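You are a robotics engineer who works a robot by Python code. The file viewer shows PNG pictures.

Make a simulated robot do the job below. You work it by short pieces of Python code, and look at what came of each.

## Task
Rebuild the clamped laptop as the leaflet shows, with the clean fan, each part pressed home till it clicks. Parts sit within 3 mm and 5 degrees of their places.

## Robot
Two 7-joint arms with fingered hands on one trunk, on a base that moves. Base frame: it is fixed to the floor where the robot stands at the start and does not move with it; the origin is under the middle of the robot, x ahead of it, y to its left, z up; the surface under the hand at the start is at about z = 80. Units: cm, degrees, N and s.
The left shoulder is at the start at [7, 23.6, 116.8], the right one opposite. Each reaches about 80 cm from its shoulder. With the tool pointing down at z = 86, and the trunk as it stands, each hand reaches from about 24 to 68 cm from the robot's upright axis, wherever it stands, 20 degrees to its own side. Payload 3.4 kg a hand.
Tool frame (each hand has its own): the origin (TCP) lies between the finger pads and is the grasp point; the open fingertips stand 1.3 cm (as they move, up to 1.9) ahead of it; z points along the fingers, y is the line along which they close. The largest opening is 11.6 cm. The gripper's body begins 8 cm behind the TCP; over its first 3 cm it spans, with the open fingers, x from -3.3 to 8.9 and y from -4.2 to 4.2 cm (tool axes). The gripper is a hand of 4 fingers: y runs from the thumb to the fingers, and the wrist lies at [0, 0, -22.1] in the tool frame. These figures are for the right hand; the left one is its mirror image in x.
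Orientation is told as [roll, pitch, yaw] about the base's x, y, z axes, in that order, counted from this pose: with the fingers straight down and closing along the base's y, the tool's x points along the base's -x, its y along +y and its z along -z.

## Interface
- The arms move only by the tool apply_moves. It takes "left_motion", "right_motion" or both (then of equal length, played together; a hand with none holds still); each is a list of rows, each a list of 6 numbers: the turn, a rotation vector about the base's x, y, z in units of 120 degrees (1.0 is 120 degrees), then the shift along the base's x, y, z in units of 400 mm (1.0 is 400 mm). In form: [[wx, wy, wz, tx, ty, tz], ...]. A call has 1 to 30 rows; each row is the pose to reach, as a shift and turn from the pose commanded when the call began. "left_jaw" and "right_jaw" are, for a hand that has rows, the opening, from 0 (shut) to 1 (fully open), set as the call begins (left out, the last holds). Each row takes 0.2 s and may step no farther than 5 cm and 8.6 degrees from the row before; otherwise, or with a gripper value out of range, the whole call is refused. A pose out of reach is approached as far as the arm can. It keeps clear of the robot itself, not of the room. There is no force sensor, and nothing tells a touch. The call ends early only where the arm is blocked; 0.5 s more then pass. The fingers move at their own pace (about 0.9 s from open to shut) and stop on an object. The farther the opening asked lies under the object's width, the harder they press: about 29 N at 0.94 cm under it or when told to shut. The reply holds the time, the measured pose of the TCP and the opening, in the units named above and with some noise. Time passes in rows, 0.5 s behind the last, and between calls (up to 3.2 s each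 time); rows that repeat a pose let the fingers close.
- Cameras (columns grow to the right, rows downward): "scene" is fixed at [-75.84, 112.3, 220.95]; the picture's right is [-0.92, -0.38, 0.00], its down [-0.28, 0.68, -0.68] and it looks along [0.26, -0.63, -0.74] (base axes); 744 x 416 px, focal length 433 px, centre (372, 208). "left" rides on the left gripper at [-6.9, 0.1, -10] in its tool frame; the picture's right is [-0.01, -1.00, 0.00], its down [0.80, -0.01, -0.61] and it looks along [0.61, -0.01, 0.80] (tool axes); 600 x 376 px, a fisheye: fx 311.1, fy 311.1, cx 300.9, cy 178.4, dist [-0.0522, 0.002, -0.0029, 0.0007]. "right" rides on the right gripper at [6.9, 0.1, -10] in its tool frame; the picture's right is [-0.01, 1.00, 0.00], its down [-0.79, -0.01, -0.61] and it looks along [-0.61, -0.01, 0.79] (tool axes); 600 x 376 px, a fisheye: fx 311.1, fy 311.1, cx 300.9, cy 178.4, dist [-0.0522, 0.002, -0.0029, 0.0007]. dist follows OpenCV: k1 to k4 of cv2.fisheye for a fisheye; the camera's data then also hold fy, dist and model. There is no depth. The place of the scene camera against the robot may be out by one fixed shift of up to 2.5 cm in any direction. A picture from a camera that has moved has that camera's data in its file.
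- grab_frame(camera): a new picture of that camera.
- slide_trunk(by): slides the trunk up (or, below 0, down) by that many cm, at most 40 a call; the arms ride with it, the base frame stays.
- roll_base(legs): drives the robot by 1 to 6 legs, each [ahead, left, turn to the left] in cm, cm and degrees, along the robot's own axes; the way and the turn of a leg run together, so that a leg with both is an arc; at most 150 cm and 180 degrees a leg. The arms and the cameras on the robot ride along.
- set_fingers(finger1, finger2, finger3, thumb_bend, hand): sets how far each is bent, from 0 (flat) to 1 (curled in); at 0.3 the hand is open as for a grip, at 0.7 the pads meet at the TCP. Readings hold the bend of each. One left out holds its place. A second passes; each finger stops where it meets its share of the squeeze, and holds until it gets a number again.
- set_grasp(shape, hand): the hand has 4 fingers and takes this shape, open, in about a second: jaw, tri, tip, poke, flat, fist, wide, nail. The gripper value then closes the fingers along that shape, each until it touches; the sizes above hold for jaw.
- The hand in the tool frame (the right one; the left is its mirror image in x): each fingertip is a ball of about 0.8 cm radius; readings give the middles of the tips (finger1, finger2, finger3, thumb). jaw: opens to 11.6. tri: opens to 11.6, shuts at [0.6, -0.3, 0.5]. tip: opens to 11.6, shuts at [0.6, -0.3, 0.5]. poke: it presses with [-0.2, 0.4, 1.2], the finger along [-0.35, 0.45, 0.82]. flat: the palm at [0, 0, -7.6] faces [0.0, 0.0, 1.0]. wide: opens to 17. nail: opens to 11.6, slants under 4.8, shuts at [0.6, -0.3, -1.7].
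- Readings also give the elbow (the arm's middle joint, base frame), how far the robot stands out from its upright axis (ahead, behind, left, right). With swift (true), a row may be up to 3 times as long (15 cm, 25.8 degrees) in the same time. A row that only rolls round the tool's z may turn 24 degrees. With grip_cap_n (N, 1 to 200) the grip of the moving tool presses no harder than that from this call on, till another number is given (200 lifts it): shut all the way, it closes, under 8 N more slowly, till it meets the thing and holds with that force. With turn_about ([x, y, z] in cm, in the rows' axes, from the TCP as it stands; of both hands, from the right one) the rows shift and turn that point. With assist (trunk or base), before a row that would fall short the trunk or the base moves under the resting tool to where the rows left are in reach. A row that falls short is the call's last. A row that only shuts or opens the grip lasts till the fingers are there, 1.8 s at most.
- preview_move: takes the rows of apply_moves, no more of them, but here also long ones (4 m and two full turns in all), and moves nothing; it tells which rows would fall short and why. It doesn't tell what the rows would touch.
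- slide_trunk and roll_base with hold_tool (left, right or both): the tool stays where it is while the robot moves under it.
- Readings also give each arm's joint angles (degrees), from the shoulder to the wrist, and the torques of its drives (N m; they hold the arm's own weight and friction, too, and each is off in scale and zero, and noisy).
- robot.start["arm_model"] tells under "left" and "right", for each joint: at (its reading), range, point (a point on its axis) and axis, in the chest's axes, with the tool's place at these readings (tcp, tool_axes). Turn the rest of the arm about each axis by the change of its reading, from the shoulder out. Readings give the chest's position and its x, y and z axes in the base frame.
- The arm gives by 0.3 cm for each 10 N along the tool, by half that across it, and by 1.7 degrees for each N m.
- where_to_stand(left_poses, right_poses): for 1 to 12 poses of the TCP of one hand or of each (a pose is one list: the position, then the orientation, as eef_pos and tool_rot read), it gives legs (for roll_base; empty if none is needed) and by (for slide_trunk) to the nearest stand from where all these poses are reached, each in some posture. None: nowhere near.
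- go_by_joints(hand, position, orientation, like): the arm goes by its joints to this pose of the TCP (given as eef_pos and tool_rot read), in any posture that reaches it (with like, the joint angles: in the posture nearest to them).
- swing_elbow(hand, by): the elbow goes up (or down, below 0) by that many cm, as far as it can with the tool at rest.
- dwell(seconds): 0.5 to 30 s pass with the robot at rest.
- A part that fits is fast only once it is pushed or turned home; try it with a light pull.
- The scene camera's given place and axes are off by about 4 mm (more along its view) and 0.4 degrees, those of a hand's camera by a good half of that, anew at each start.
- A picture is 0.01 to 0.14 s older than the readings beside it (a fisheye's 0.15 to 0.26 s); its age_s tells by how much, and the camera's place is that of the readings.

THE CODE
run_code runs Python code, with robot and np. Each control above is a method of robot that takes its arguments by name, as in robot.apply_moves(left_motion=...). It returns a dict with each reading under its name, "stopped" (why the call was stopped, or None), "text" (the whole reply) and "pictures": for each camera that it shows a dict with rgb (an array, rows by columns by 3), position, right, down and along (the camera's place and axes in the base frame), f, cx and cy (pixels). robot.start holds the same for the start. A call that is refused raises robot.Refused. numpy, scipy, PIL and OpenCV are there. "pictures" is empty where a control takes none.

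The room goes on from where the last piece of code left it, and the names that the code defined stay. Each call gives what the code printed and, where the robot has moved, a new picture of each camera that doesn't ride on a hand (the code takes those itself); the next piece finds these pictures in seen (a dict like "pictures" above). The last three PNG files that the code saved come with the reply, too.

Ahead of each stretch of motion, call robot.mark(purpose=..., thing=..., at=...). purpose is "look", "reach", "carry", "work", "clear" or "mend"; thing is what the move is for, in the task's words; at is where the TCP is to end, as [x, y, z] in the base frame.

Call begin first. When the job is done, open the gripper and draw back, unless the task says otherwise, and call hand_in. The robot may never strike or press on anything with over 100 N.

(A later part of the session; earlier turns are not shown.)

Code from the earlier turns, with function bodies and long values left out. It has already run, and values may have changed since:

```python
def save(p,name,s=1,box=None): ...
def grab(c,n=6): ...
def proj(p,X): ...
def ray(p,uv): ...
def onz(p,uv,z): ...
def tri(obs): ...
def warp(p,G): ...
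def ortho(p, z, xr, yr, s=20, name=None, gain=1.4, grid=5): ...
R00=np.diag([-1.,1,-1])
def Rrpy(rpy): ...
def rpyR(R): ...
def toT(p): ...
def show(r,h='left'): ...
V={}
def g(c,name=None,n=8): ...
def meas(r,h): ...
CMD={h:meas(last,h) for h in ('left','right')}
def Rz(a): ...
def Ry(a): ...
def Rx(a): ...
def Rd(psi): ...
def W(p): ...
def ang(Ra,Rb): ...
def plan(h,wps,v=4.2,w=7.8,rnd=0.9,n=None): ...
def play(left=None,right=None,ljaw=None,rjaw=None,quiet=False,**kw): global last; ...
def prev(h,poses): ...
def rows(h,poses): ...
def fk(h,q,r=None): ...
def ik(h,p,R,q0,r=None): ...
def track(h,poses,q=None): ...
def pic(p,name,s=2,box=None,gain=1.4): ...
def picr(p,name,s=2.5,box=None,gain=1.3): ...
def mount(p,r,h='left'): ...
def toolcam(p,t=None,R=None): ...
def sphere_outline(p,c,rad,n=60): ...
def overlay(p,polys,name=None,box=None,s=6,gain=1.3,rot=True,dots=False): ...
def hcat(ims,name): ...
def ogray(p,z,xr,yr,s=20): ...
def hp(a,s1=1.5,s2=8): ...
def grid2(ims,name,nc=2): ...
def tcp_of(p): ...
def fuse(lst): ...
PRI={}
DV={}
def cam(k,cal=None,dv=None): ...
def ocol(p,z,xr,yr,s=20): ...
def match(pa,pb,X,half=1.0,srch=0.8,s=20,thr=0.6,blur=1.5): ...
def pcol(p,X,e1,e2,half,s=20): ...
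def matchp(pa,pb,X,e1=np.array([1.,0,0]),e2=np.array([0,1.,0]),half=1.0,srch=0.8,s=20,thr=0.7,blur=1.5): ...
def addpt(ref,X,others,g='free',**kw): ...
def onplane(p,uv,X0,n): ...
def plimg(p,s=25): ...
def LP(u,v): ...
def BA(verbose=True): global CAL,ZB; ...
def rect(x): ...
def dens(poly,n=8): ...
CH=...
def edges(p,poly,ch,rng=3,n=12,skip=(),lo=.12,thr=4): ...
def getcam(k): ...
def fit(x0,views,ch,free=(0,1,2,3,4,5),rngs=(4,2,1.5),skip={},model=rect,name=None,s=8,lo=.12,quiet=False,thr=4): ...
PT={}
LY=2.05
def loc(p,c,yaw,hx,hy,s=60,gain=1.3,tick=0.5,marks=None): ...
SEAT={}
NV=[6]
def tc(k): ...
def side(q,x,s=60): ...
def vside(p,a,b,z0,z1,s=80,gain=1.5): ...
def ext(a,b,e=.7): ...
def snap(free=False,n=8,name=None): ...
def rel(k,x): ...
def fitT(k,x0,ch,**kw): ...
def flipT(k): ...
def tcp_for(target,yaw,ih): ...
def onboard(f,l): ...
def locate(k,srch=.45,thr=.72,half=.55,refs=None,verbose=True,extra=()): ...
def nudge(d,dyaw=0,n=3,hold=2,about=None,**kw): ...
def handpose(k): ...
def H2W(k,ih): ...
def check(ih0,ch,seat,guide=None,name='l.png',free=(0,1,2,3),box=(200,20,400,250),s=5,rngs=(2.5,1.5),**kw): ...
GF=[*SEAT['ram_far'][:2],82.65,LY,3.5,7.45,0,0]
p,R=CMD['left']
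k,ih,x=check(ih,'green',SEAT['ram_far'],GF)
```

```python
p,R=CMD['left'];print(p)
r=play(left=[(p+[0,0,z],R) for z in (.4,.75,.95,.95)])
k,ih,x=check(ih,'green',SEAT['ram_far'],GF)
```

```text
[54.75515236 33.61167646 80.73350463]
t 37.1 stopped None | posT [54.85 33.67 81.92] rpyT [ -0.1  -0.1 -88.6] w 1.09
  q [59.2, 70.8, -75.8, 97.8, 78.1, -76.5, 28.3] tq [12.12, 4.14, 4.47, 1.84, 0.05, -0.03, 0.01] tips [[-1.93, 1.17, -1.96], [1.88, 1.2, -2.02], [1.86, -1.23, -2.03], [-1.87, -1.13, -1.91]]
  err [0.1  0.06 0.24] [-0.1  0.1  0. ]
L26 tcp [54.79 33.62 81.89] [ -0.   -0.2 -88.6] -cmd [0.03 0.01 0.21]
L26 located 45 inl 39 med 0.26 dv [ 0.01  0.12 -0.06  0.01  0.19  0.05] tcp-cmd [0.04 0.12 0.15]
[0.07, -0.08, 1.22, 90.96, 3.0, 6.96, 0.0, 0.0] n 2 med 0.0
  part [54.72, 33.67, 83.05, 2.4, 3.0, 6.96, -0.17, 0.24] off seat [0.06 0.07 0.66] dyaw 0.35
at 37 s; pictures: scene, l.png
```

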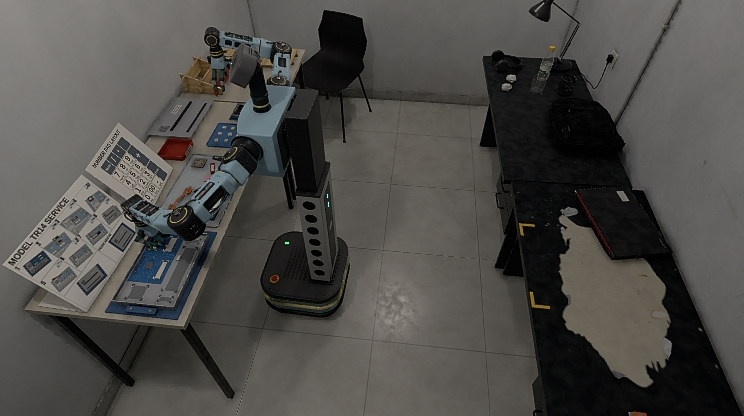

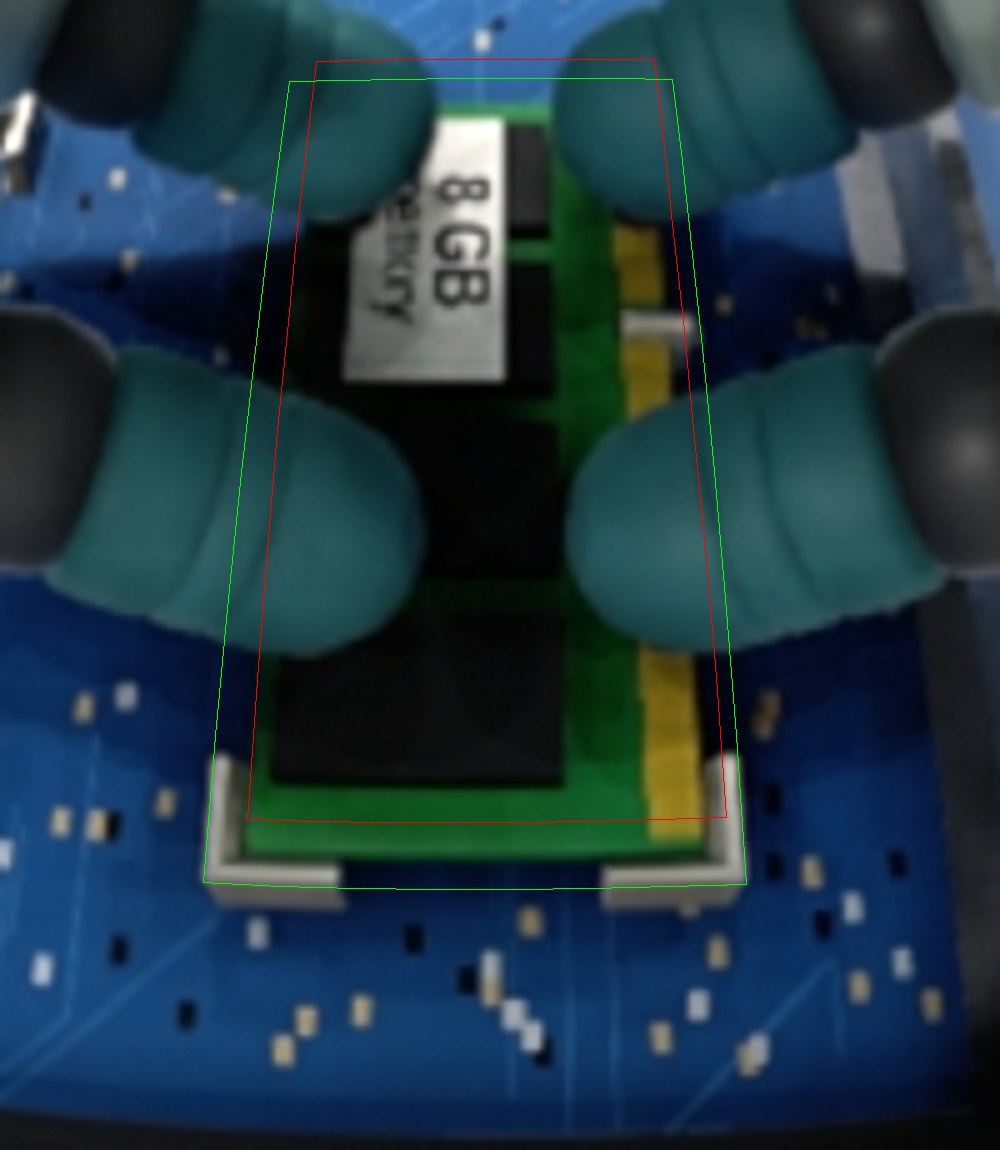

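```python
for kk in ('L24','L25',k):
    x=fit([54.64,33.57,82.62,LY,3,6.96,0,0],[kk],'green',free=(0,1,2,3),rngs=(2.5,1.5))
CH['sat2']=lambda a:a[...,1]-a[...,2]
x=fit([41.6,-12.9,81.1,205,3,6.96,0,0],['L0','L1','L5'],'green',free=(0,1,2,3,6,7),rngs=(5,3,2,1.5),name='l.png',s=8)
PT['ramA']=x
print(np.round(rect(x),2))
grid2([ortho(cam(k_),81.1,(36,48),(-20,-4),45,grid=1) for k_ in ('L0','L1','L5')]+[ortho(V['R0'],81.1,(36,48),(-20,-4),45,grid=1)],'r.png')
```

```text
[54.63, 33.59, 82.81, 2.33, 3.0, 6.96, 0.0, 0.0] n 27 med 0.13
[54.63, 33.56, 82.62, 2.41, 3.0, 6.96, 0.0, 0.0] n 30 med 0.11
[54.65, 33.57, 82.58, 2.27, 3.0, 6.96, 0.0, 0.0] n 25 med 0.09
[41.6, -12.86, 81.32, 204.37, 3.0, 6.96, -7.42, -1.26] n 117 med 0.13
[[ 41.66 -16.63  80.91]
 [ 38.81 -10.34  81.8 ]
 [ 41.54  -9.1   81.74]
 [ 44.39 -15.39  80.84]
 [ 41.66 -16.63  80.91]]
at 37 s; pictures: l.png, r.png
```

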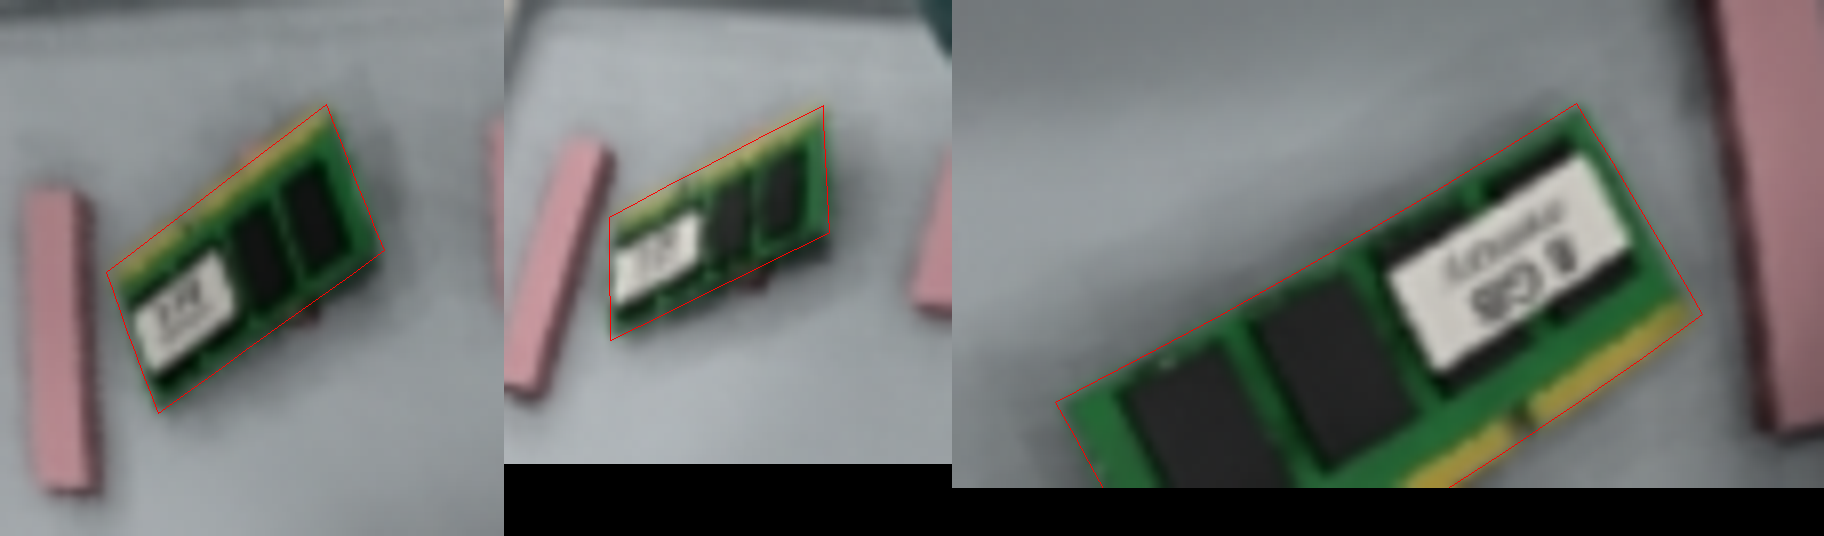

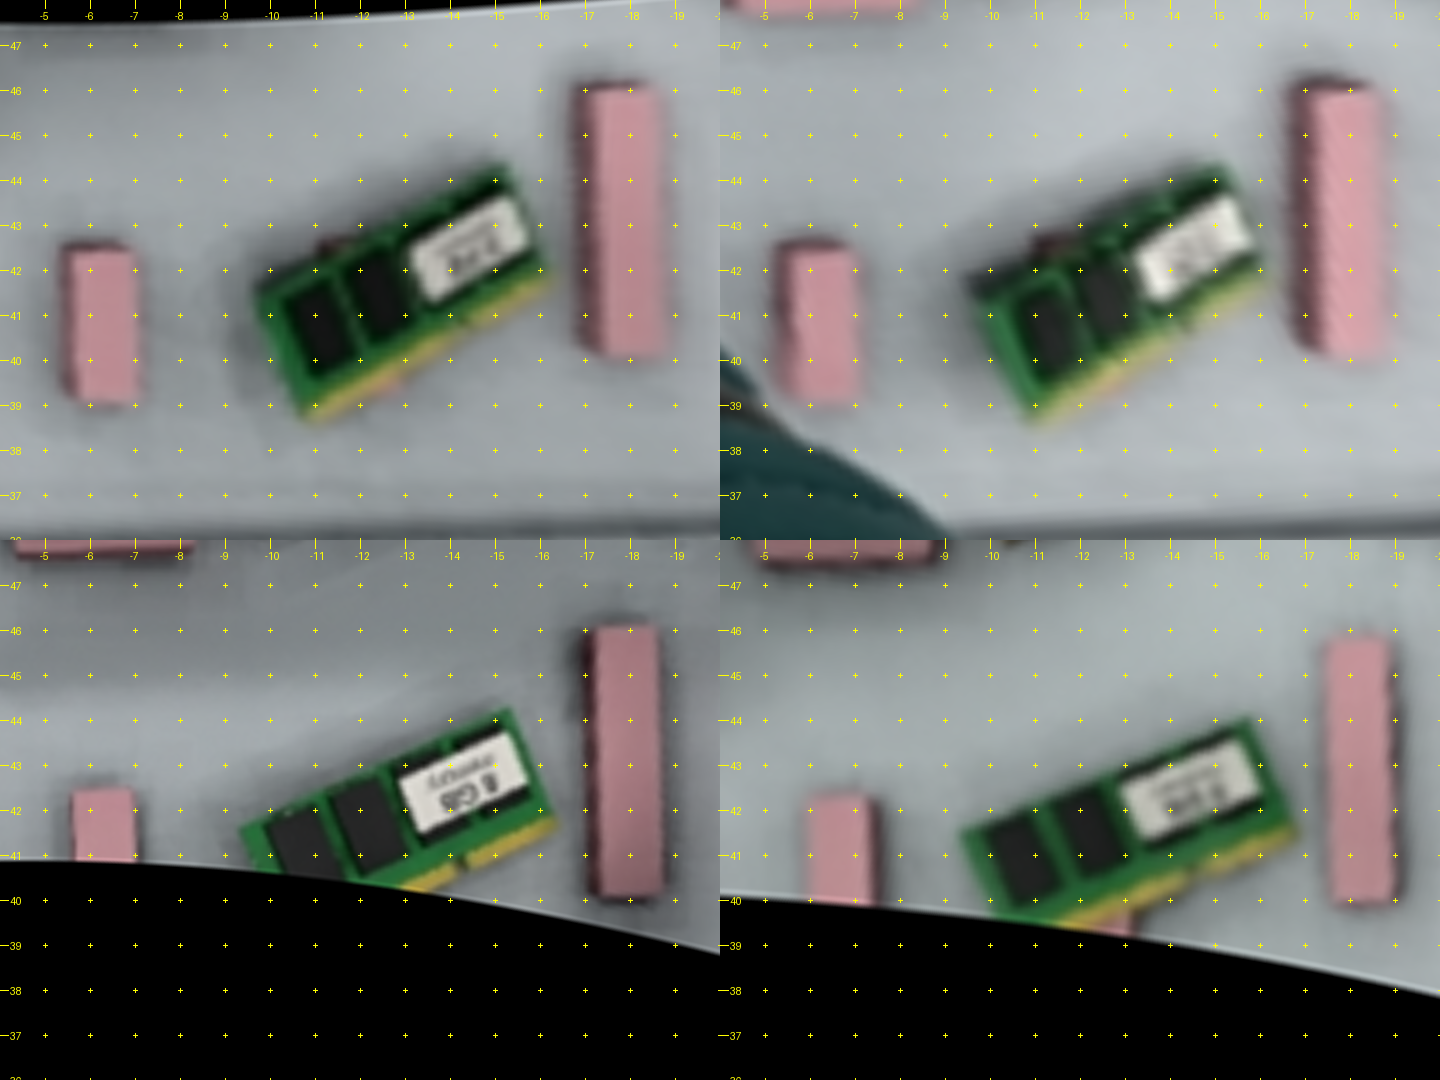

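```python
def Rpart(x): return Rz(x[3])@Rx(x[6])@Ry(x[7])
def grasp_pose(x,zH,yawH=90,xy=(0,0),up=0):
    RH=Rpart(x)@Rz(-yawH)
    return np.array(x[:3])-RH@np.array([xy[0],xy[1],zH-up]),RH@R00
xa=PT['ramA'].copy();xa[6]=-8;xa[7]=-2.5
pg,Rg=grasp_pose(xa,1.1,up=3.0)
p,R=CMD['left']
robot.mark(purpose='reach',thing='second memory module',at=W(pg-[0,0,3]))
pl=plan('left',[(p+[0,0,4],R,3),((47,8,88),Rd(-175)),(pg+[0,0,1.5],Rg),(pg,Rg,1.5)])
print(len(pl),track('left',pl));prev('left',pl[:30])
```

```text
25 (array([ 69.6,  -3.9, -93.3,  87.4,  75.6, -93.3, -63.3]), np.float64(0.0))
every row is in reach
left fingertips at the last pose, as now bent (base frame): [[41.8, -1.9, 85.4], [44.3, -4.8, 84.8], [45.9, -3.5, 84.7], [43.5, -0.6, 85.3]]
at 37 s; pictures: scene
```

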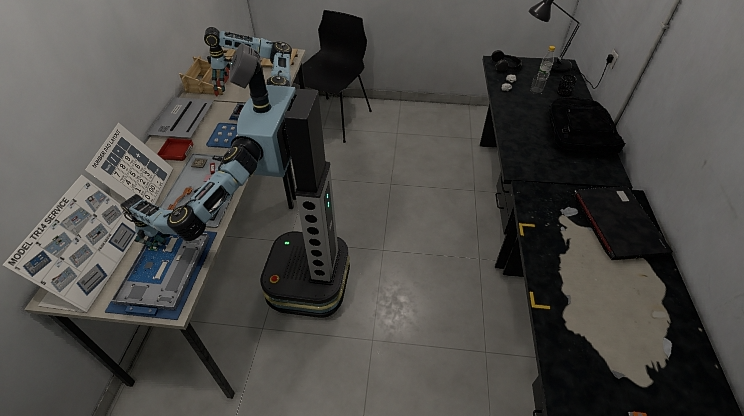

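```python
r=play(left=pl+pl[-1:],ljaw=4.0/11.6)
k=snap(name='r.png')
x=fit(xa,[k],'green',free=(0,1,2,3,6,7),rngs=(5,3,1.5),name='l.png',s=6)
x=fit(xa,['L0','L1','L5',k],'green',free=(0,1,2,3,6,7),rngs=(4,3,1.5))
```

```text
t 43.0 stopped None | posT [ 41.7  -13.07  83.3 ] rpyT [  2.6  -7.9 114.2] w 4.04
  q [70.6, -3.6, -93.7, 88.5, 76.5, -92.9, -62.5] tq [14.19, -1.56, 3.99, 2.47, 0.11, -0.14, -0.03] tips [[-1.87, 2.65, -1.53], [1.88, 2.61, -1.55], [1.91, -2.56, -1.6], [-1.85, -2.67, -1.49]]
  err [-0.08  0.01  0.1 ] [-0.1  0.  -0.2]
L27 tcp [ 41.71 -13.15  83.3 ] [  2.6  -7.9 114.3] -cmd [-0.08 -0.07  0.1 ]
[41.59, -12.9, 81.31, 204.37, 3.0, 6.96, -8.1, 3.86] n 48 med 0.1
[41.6, -12.9, 81.28, 204.32, 3.0, 6.96, -7.37, -0.62] n 163 med 0.19
at 43 s; pictures: scene, r.png, l.png
```

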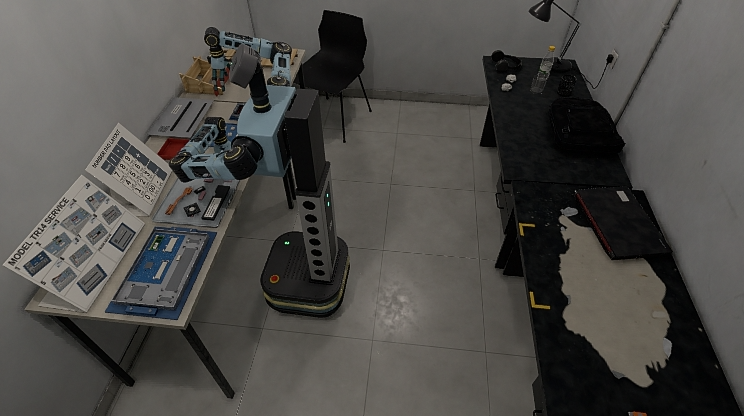

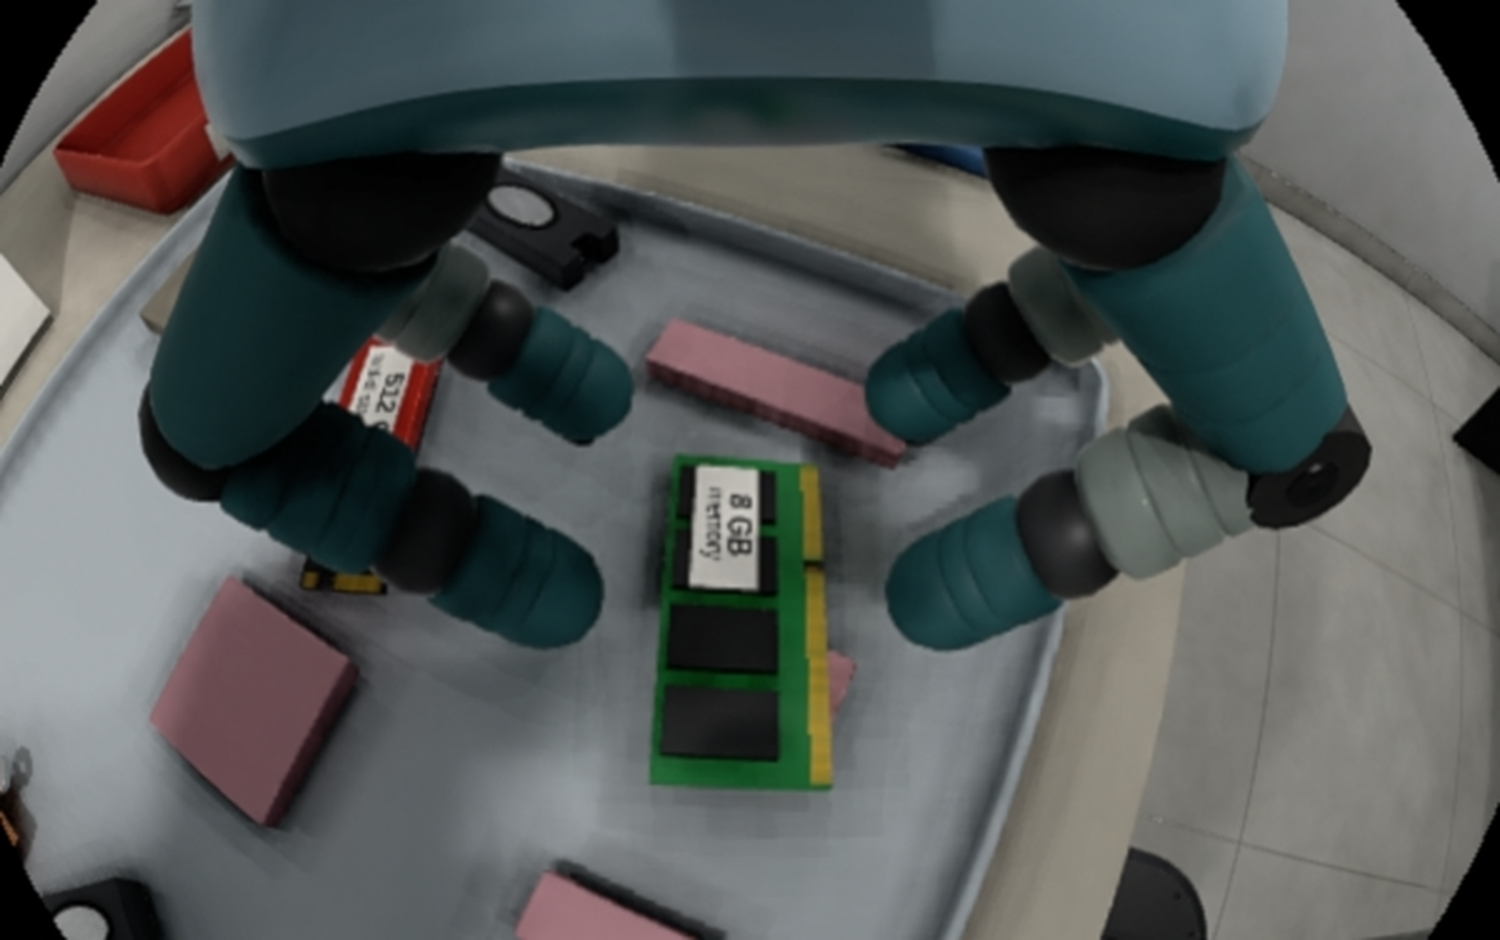

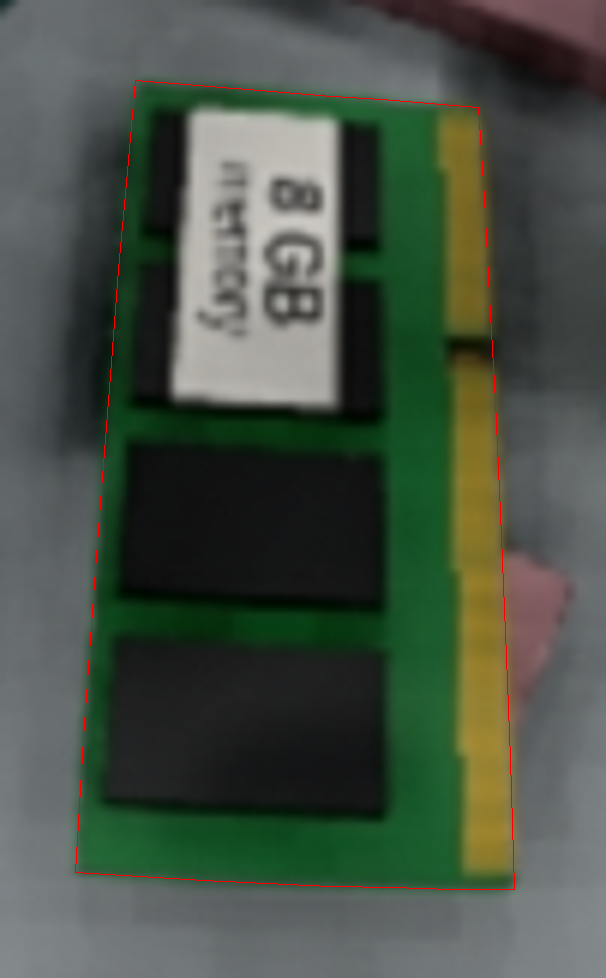

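```python
xa=np.array([41.59,-12.9,81.31,204.37,3.0,6.96,-8.1,3.86])
pg,Rg=grasp_pose(xa,1.1);pu,_=grasp_pose(xa,1.1,up=1.2)
e=PRI[k][0]-CMD['left'][0]
pl=plan('left',[(pu-e*.6,Rg,1.2),(pg-e*.6,Rg,.6)],rnd=.5)
r=play(left=pl+pl[-1:])
k=snap(name='r.png')
ih=fitT(k,[0,0,1.1,90,3,6.96,0,0],'green',free=(0,1,2,3,6,7),rngs=(5,3,1.5),name='l.png',s=5)
```

```text
t 44.3 stopped None | posT [ 41.56 -12.5   80.24] rpyT [ -3.7  -8.1 114.3] w 4.05
  q [69.5, -5.4, -99.2, 88.4, 70.4, -91.5, -59.5] tq [12.66, -2.1, 3.65, 2.65, 0.06, 0.01, 0.08] tips [[-1.87, 2.65, -1.53], [1.88, 2.61, -1.55], [1.91, -2.56, -1.6], [-1.85, -2.67, -1.49]]
  err [-0.08  0.19  0.07] [-0.1  0.1 -0. ]
L28 tcp [ 41.58 -12.51  80.29] [ -3.6  -8.1 114.3] -cmd [-0.06  0.18  0.13]
[-0.08, 0.22, 0.9, 90.06, 3.0, 6.96, -0.11, -0.01] n 46 med 0.12
at 44 s; pictures: scene, r.png, l.png
```

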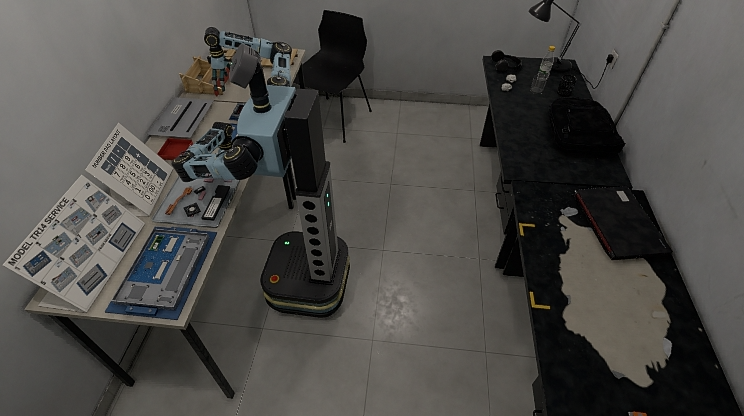

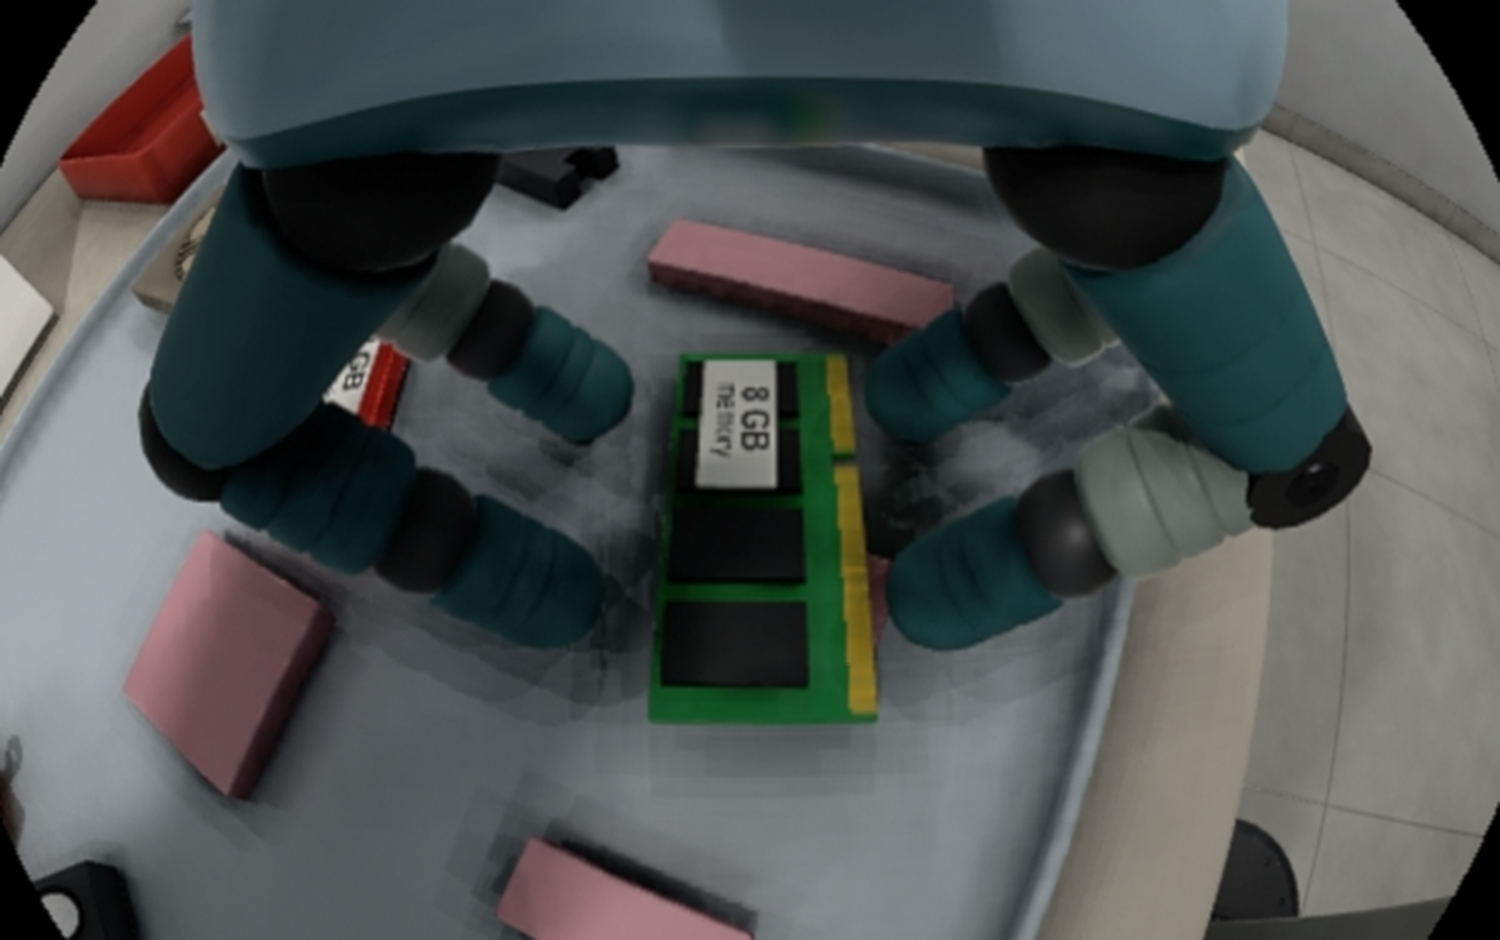

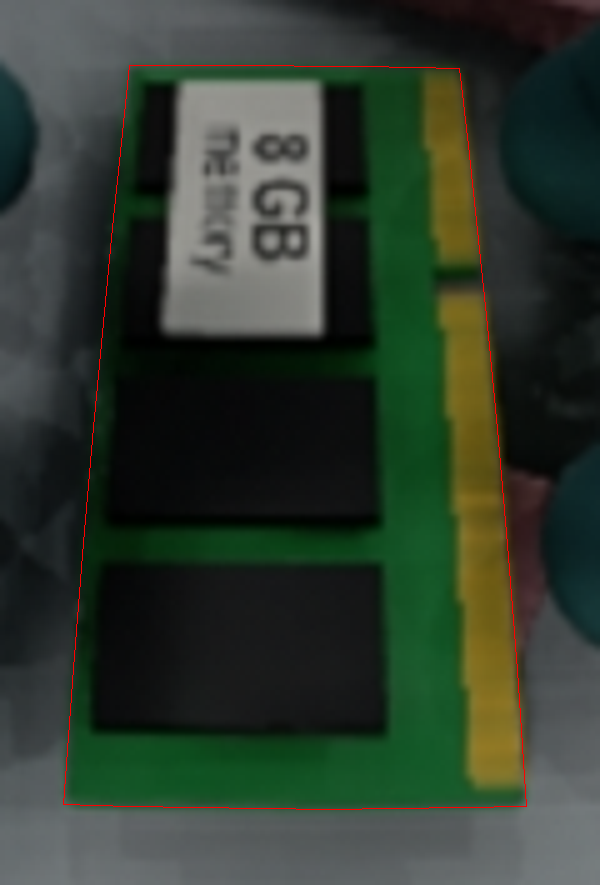

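```python
p,R=CMD['left'];RH=R@R00
d=RH@np.array([-0.05,0.2,-0.26])
r=play(left=[(p+d*t,R) for t in (.6,.9,1,1,1,1,1)],ljaw=0,grip_cap_n=5);print(r['left_bend'])
k=snap(name='r.png')
ih=fitT(k,[0,0,1.1,90,3,6.96,0,0],'green',free=(0,1,2,3),rngs=(4,3,1.5),name='l.png',s=5)
```

```text
t 45.8 stopped None | posT [ 41.46 -12.75  80.01] rpyT [ -3.7  -8.1 114.3] w 2.19
  q [70.0, -6.0, -100.2, 87.9, 71.1, -90.4, -59.1] tq [12.72, -1.42, 3.38, 1.72, -0.15, -0.2, -0.06] tips [[-1.87, 1.96, -1.65], [1.88, 1.74, -1.9], [1.87, -1.96, -1.83], [-1.88, -1.71, -1.83]]
  err [-0.02  0.02  0.12] [-0.1  0.1 -0. ]
[0.67, 0.69, 0.68, 0.48]
L29 tcp [ 41.37 -12.8   79.98] [ -3.7  -8.1 114.3] -cmd [-0.1  -0.03  0.09]
[0.03, -0.03, 1.37, 91.2, 3.0, 6.96, 0.0, 0.0] n 30 med 0.11
at 46 s; pictures: scene, r.png, l.png
```

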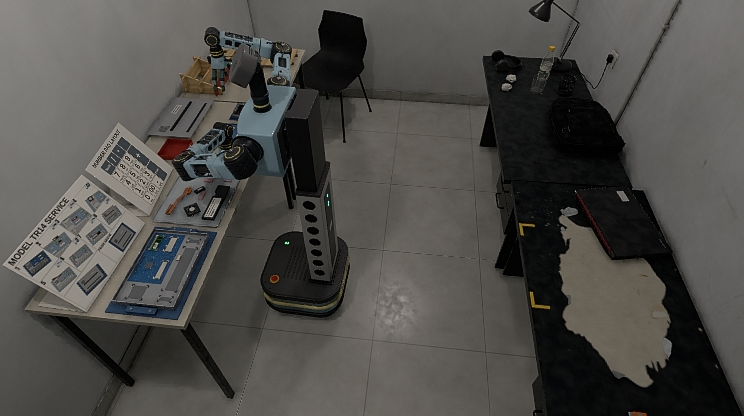

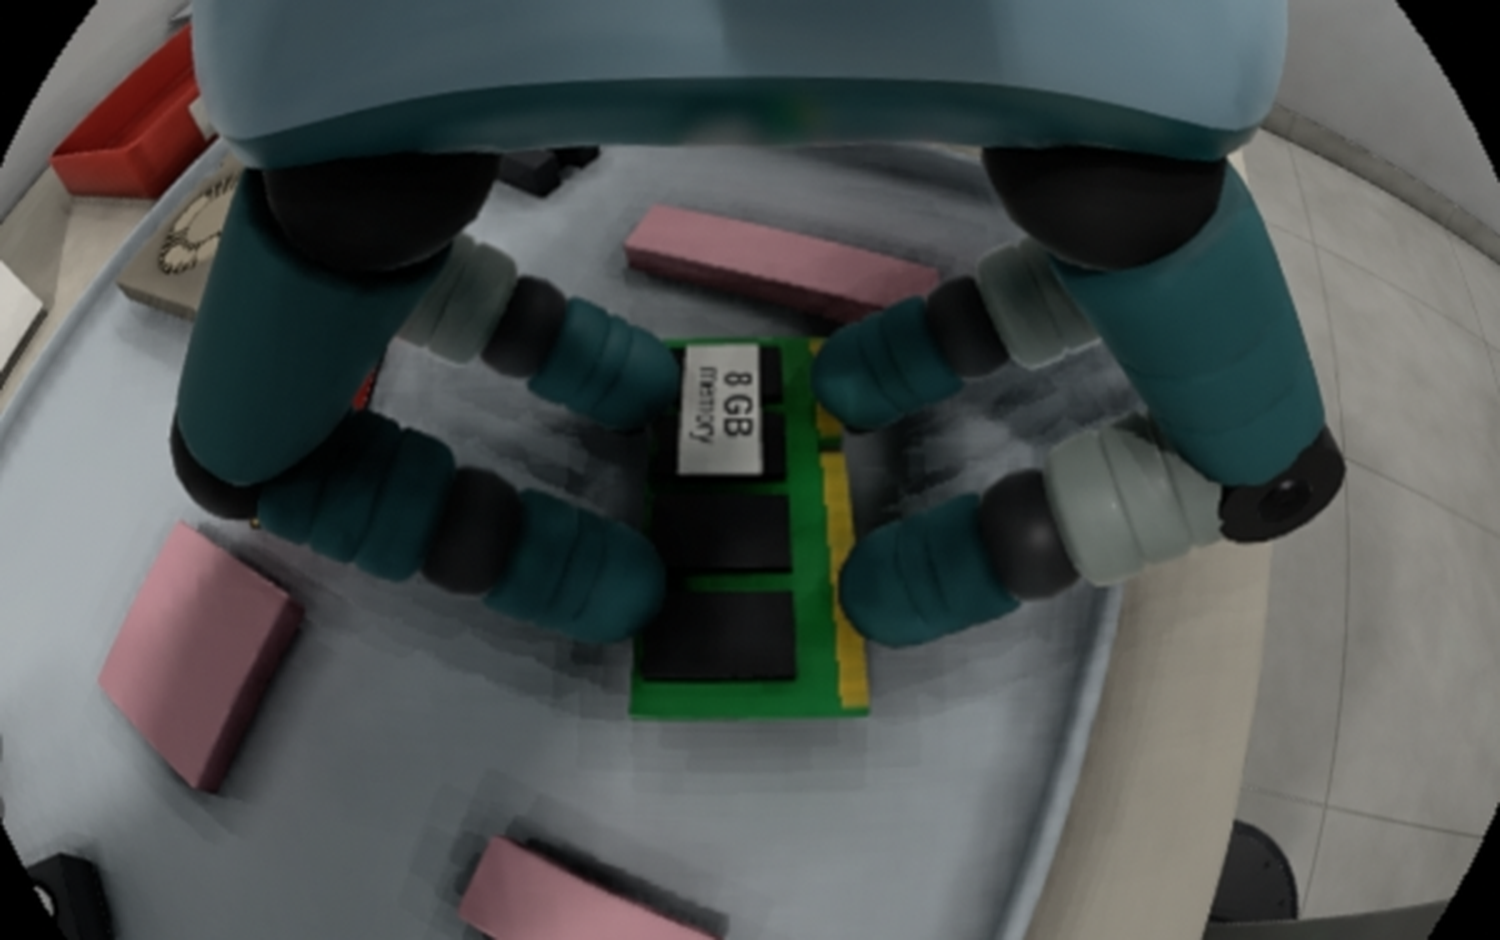

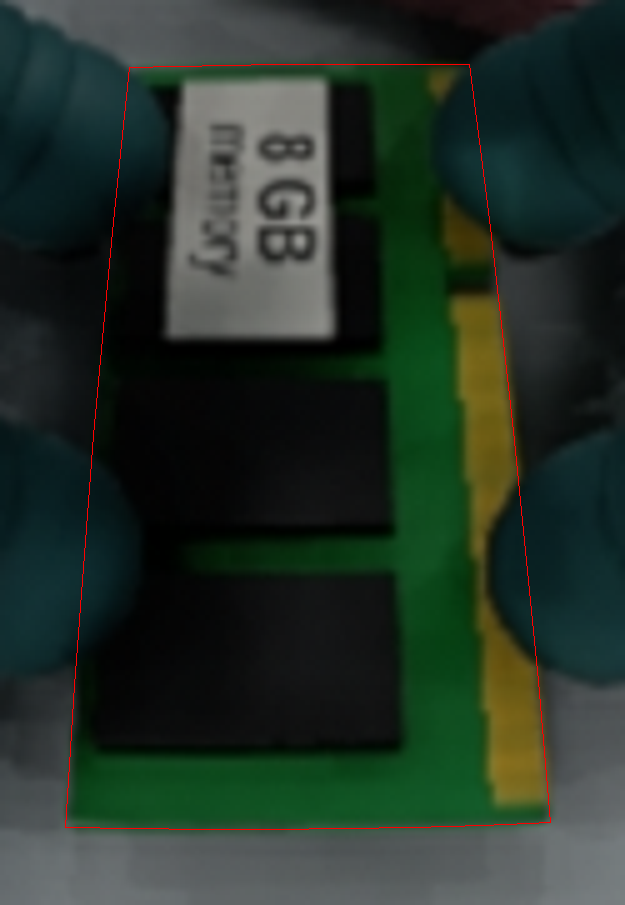

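```python
k=snap();ih=fitT(k,ih,'green',free=(0,1,2,3,6,7),rngs=(3,1.5))
robot.mark(purpose='carry',thing='second memory module',at=W((*SEAT['ram_near'][:2],81.5)))
p,R=CMD['left'];RH=R@R00
r=play(left=[(p+RH[:,2]*t,R) for t in (.08,.16,.24,.32,.45,.7,1.0)]);print(r['left_bend'])
k=snap(name='r.png')
ih=fitT(k,[0,0,1.2,91,3,6.96,0,0],'green',free=(0,1,2,3,6,7),rngs=(5,3,1.5),name='l.png',s=5)
```

```text
L30 tcp [ 41.37 -12.8   79.98] [ -3.7  -8.1 114.3] -cmd [-0.1  -0.03  0.09]
[-0.24, 0.05, 0.89, 91.82, 3.0, 6.96, 4.17, 1.17] n 30 med 0.09
t 47.7 stopped None | posT [ 41.35 -12.81  81.  ] rpyT [ -3.8  -8.1 114.3] w 1.96
  q [70.7, -6.0, -99.2, 88.8, 71.7, -91.6, -58.7] tq [13.73, -2.44, 4.13, 2.53, 0.09, -0.18, -0.03] tips [[-1.85, 1.68, -1.85], [1.91, 1.73, -1.8], [1.88, -1.7, -1.79], [-1.92, -1.68, -1.77]]
  err [-0.13  0.11  0.12] [-0.   0.1 -0.1]
[0.7, 0.7, 0.7, 0.48]
L31 tcp [ 41.38 -12.84  81.04] [ -3.8  -8.1 114.4] -cmd [-0.1   0.08  0.16]
[-0.0, -0.11, 1.13, 89.92, 3.0, 6.96, 0.68, -4.74] n 29 med 0.1
at 48 s; pictures: scene, r.png, l.png
```

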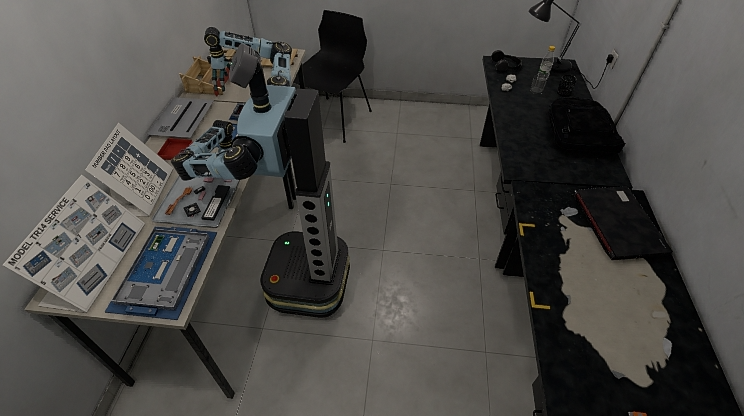

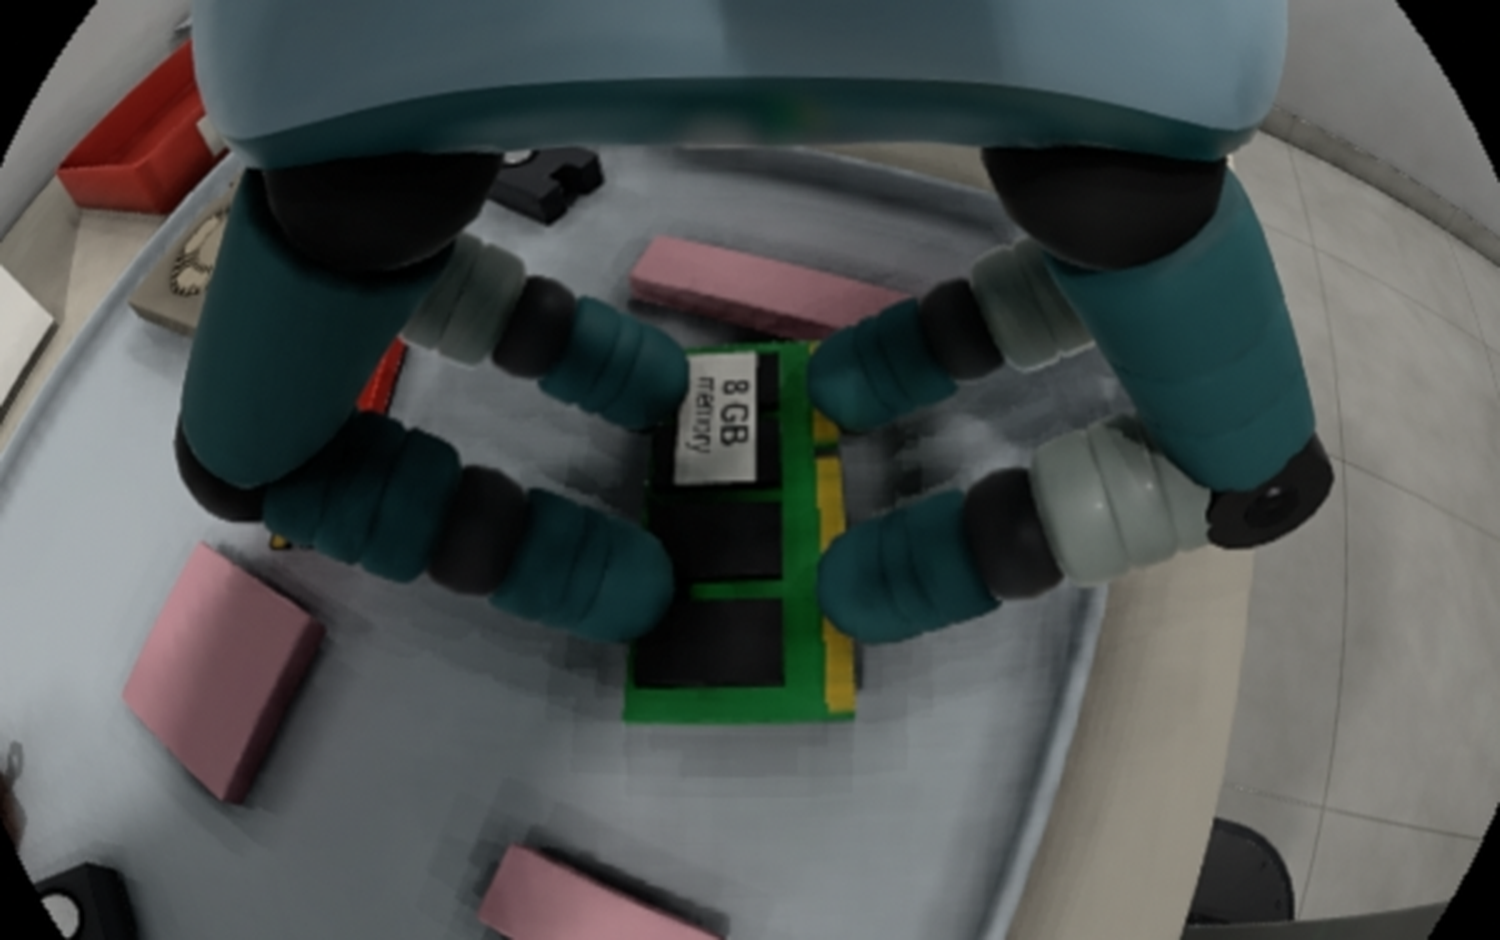

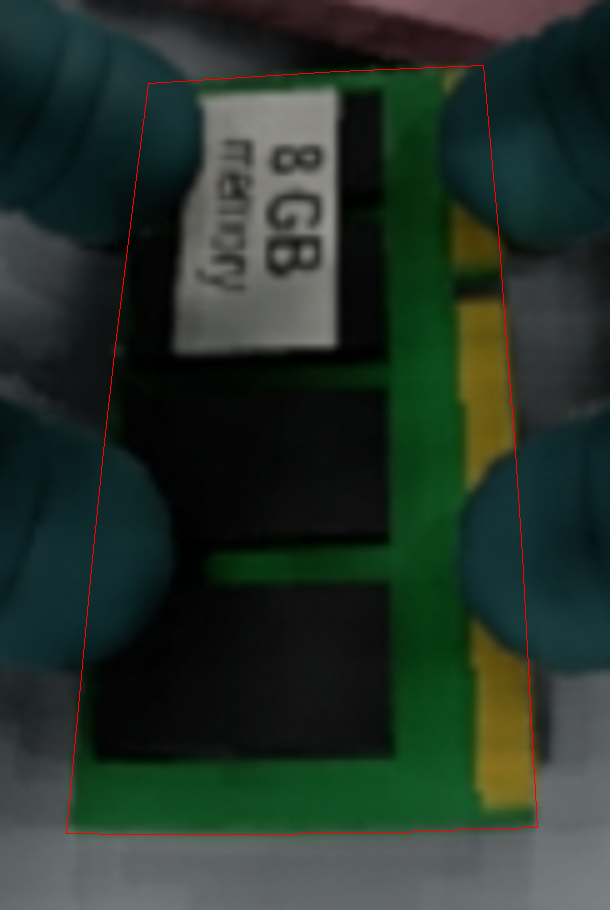

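```python
IH=ih.copy();IH[6]=0.3
SEAT['ram_near'][0]+=0.015
p1,R1=tcp_for((*SEAT['ram_near'][:2],83.5),LY,IH);p1=p1+[0.1,-0.15,0];print(p1,rpyR(R1))
p,R=CMD['left']
pl=plan('left',[(p+[0,0,3.5],R,2.5),((45,10,85.5),Rd(-170)),((p1[0],p1[1]-1,85.3),R1),(p1,R1,1.3)])
print(len(pl),track('left',pl))
r=play(left=pl+pl[-1:])
GN=[*SEAT['ram_near'][:2],82.65,LY,3.5,7.45,0,0]
k,ih,x=check(IH,'green',SEAT['ram_near'],GN,free=(0,1,2,3,7))
picr(V[k],'r.png')
xf=fit([54.64,33.57,82.62,LY,3,6.96,0,0],[k],'green',free=(0,1,2,3),rngs=(2.5,1.5))
```

```text
[48.87046182 33.22912183 82.36258368] [ -4.73616249  -0.29269649 -87.84943642]
26 (array([ 62.4,  78.6, -82.2, 107.9,  81.7, -77.2,  31.7]), np.float64(0.0))
t 53.6 stopped None | posT [48.82 33.57 82.42] rpyT [ -4.9  -0.1 -87.8] w 1.89
  q [58.6, 79.0, -77.6, 108.7, 81.0, -78.5, 31.9] tq [9.92, 4.31, 4.6, 1.53, 0.19, -0.15, -0.04] tips [[-1.85, 1.68, -1.85], [1.91, 1.73, -1.8], [1.88, -1.7, -1.79], [-1.92, -1.68, -1.77]]
  err [-0.05  0.34  0.06] [0.2 0.2 0. ]
L32 tcp [48.74 33.48 82.54] [ -4.9  -0.1 -87.8] -cmd [-0.13  0.25  0.18]
L32 located 42 inl 37 med 0.24 dv [-0.01  0.06 -0.13 -0.11  0.14 -0.26] tcp-cmd [-0.14  0.31  0.04]
[0.04, -0.11, 1.2, 89.68, 3.0, 6.96, 0.3, -5.05] n 32 med 0.15
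  part [48.73, 33.5, 83.61, 1.57, 3.0, 6.96, 0.11, -0.04] off seat [-0.03  0.12  1.22] dyaw -0.48
[54.63, 33.58, 82.59, 2.4, 3.0, 6.96, 0.0, 0.0] n 36 med 0.14
at 54 s; pictures: scene, l.png, r.png
```

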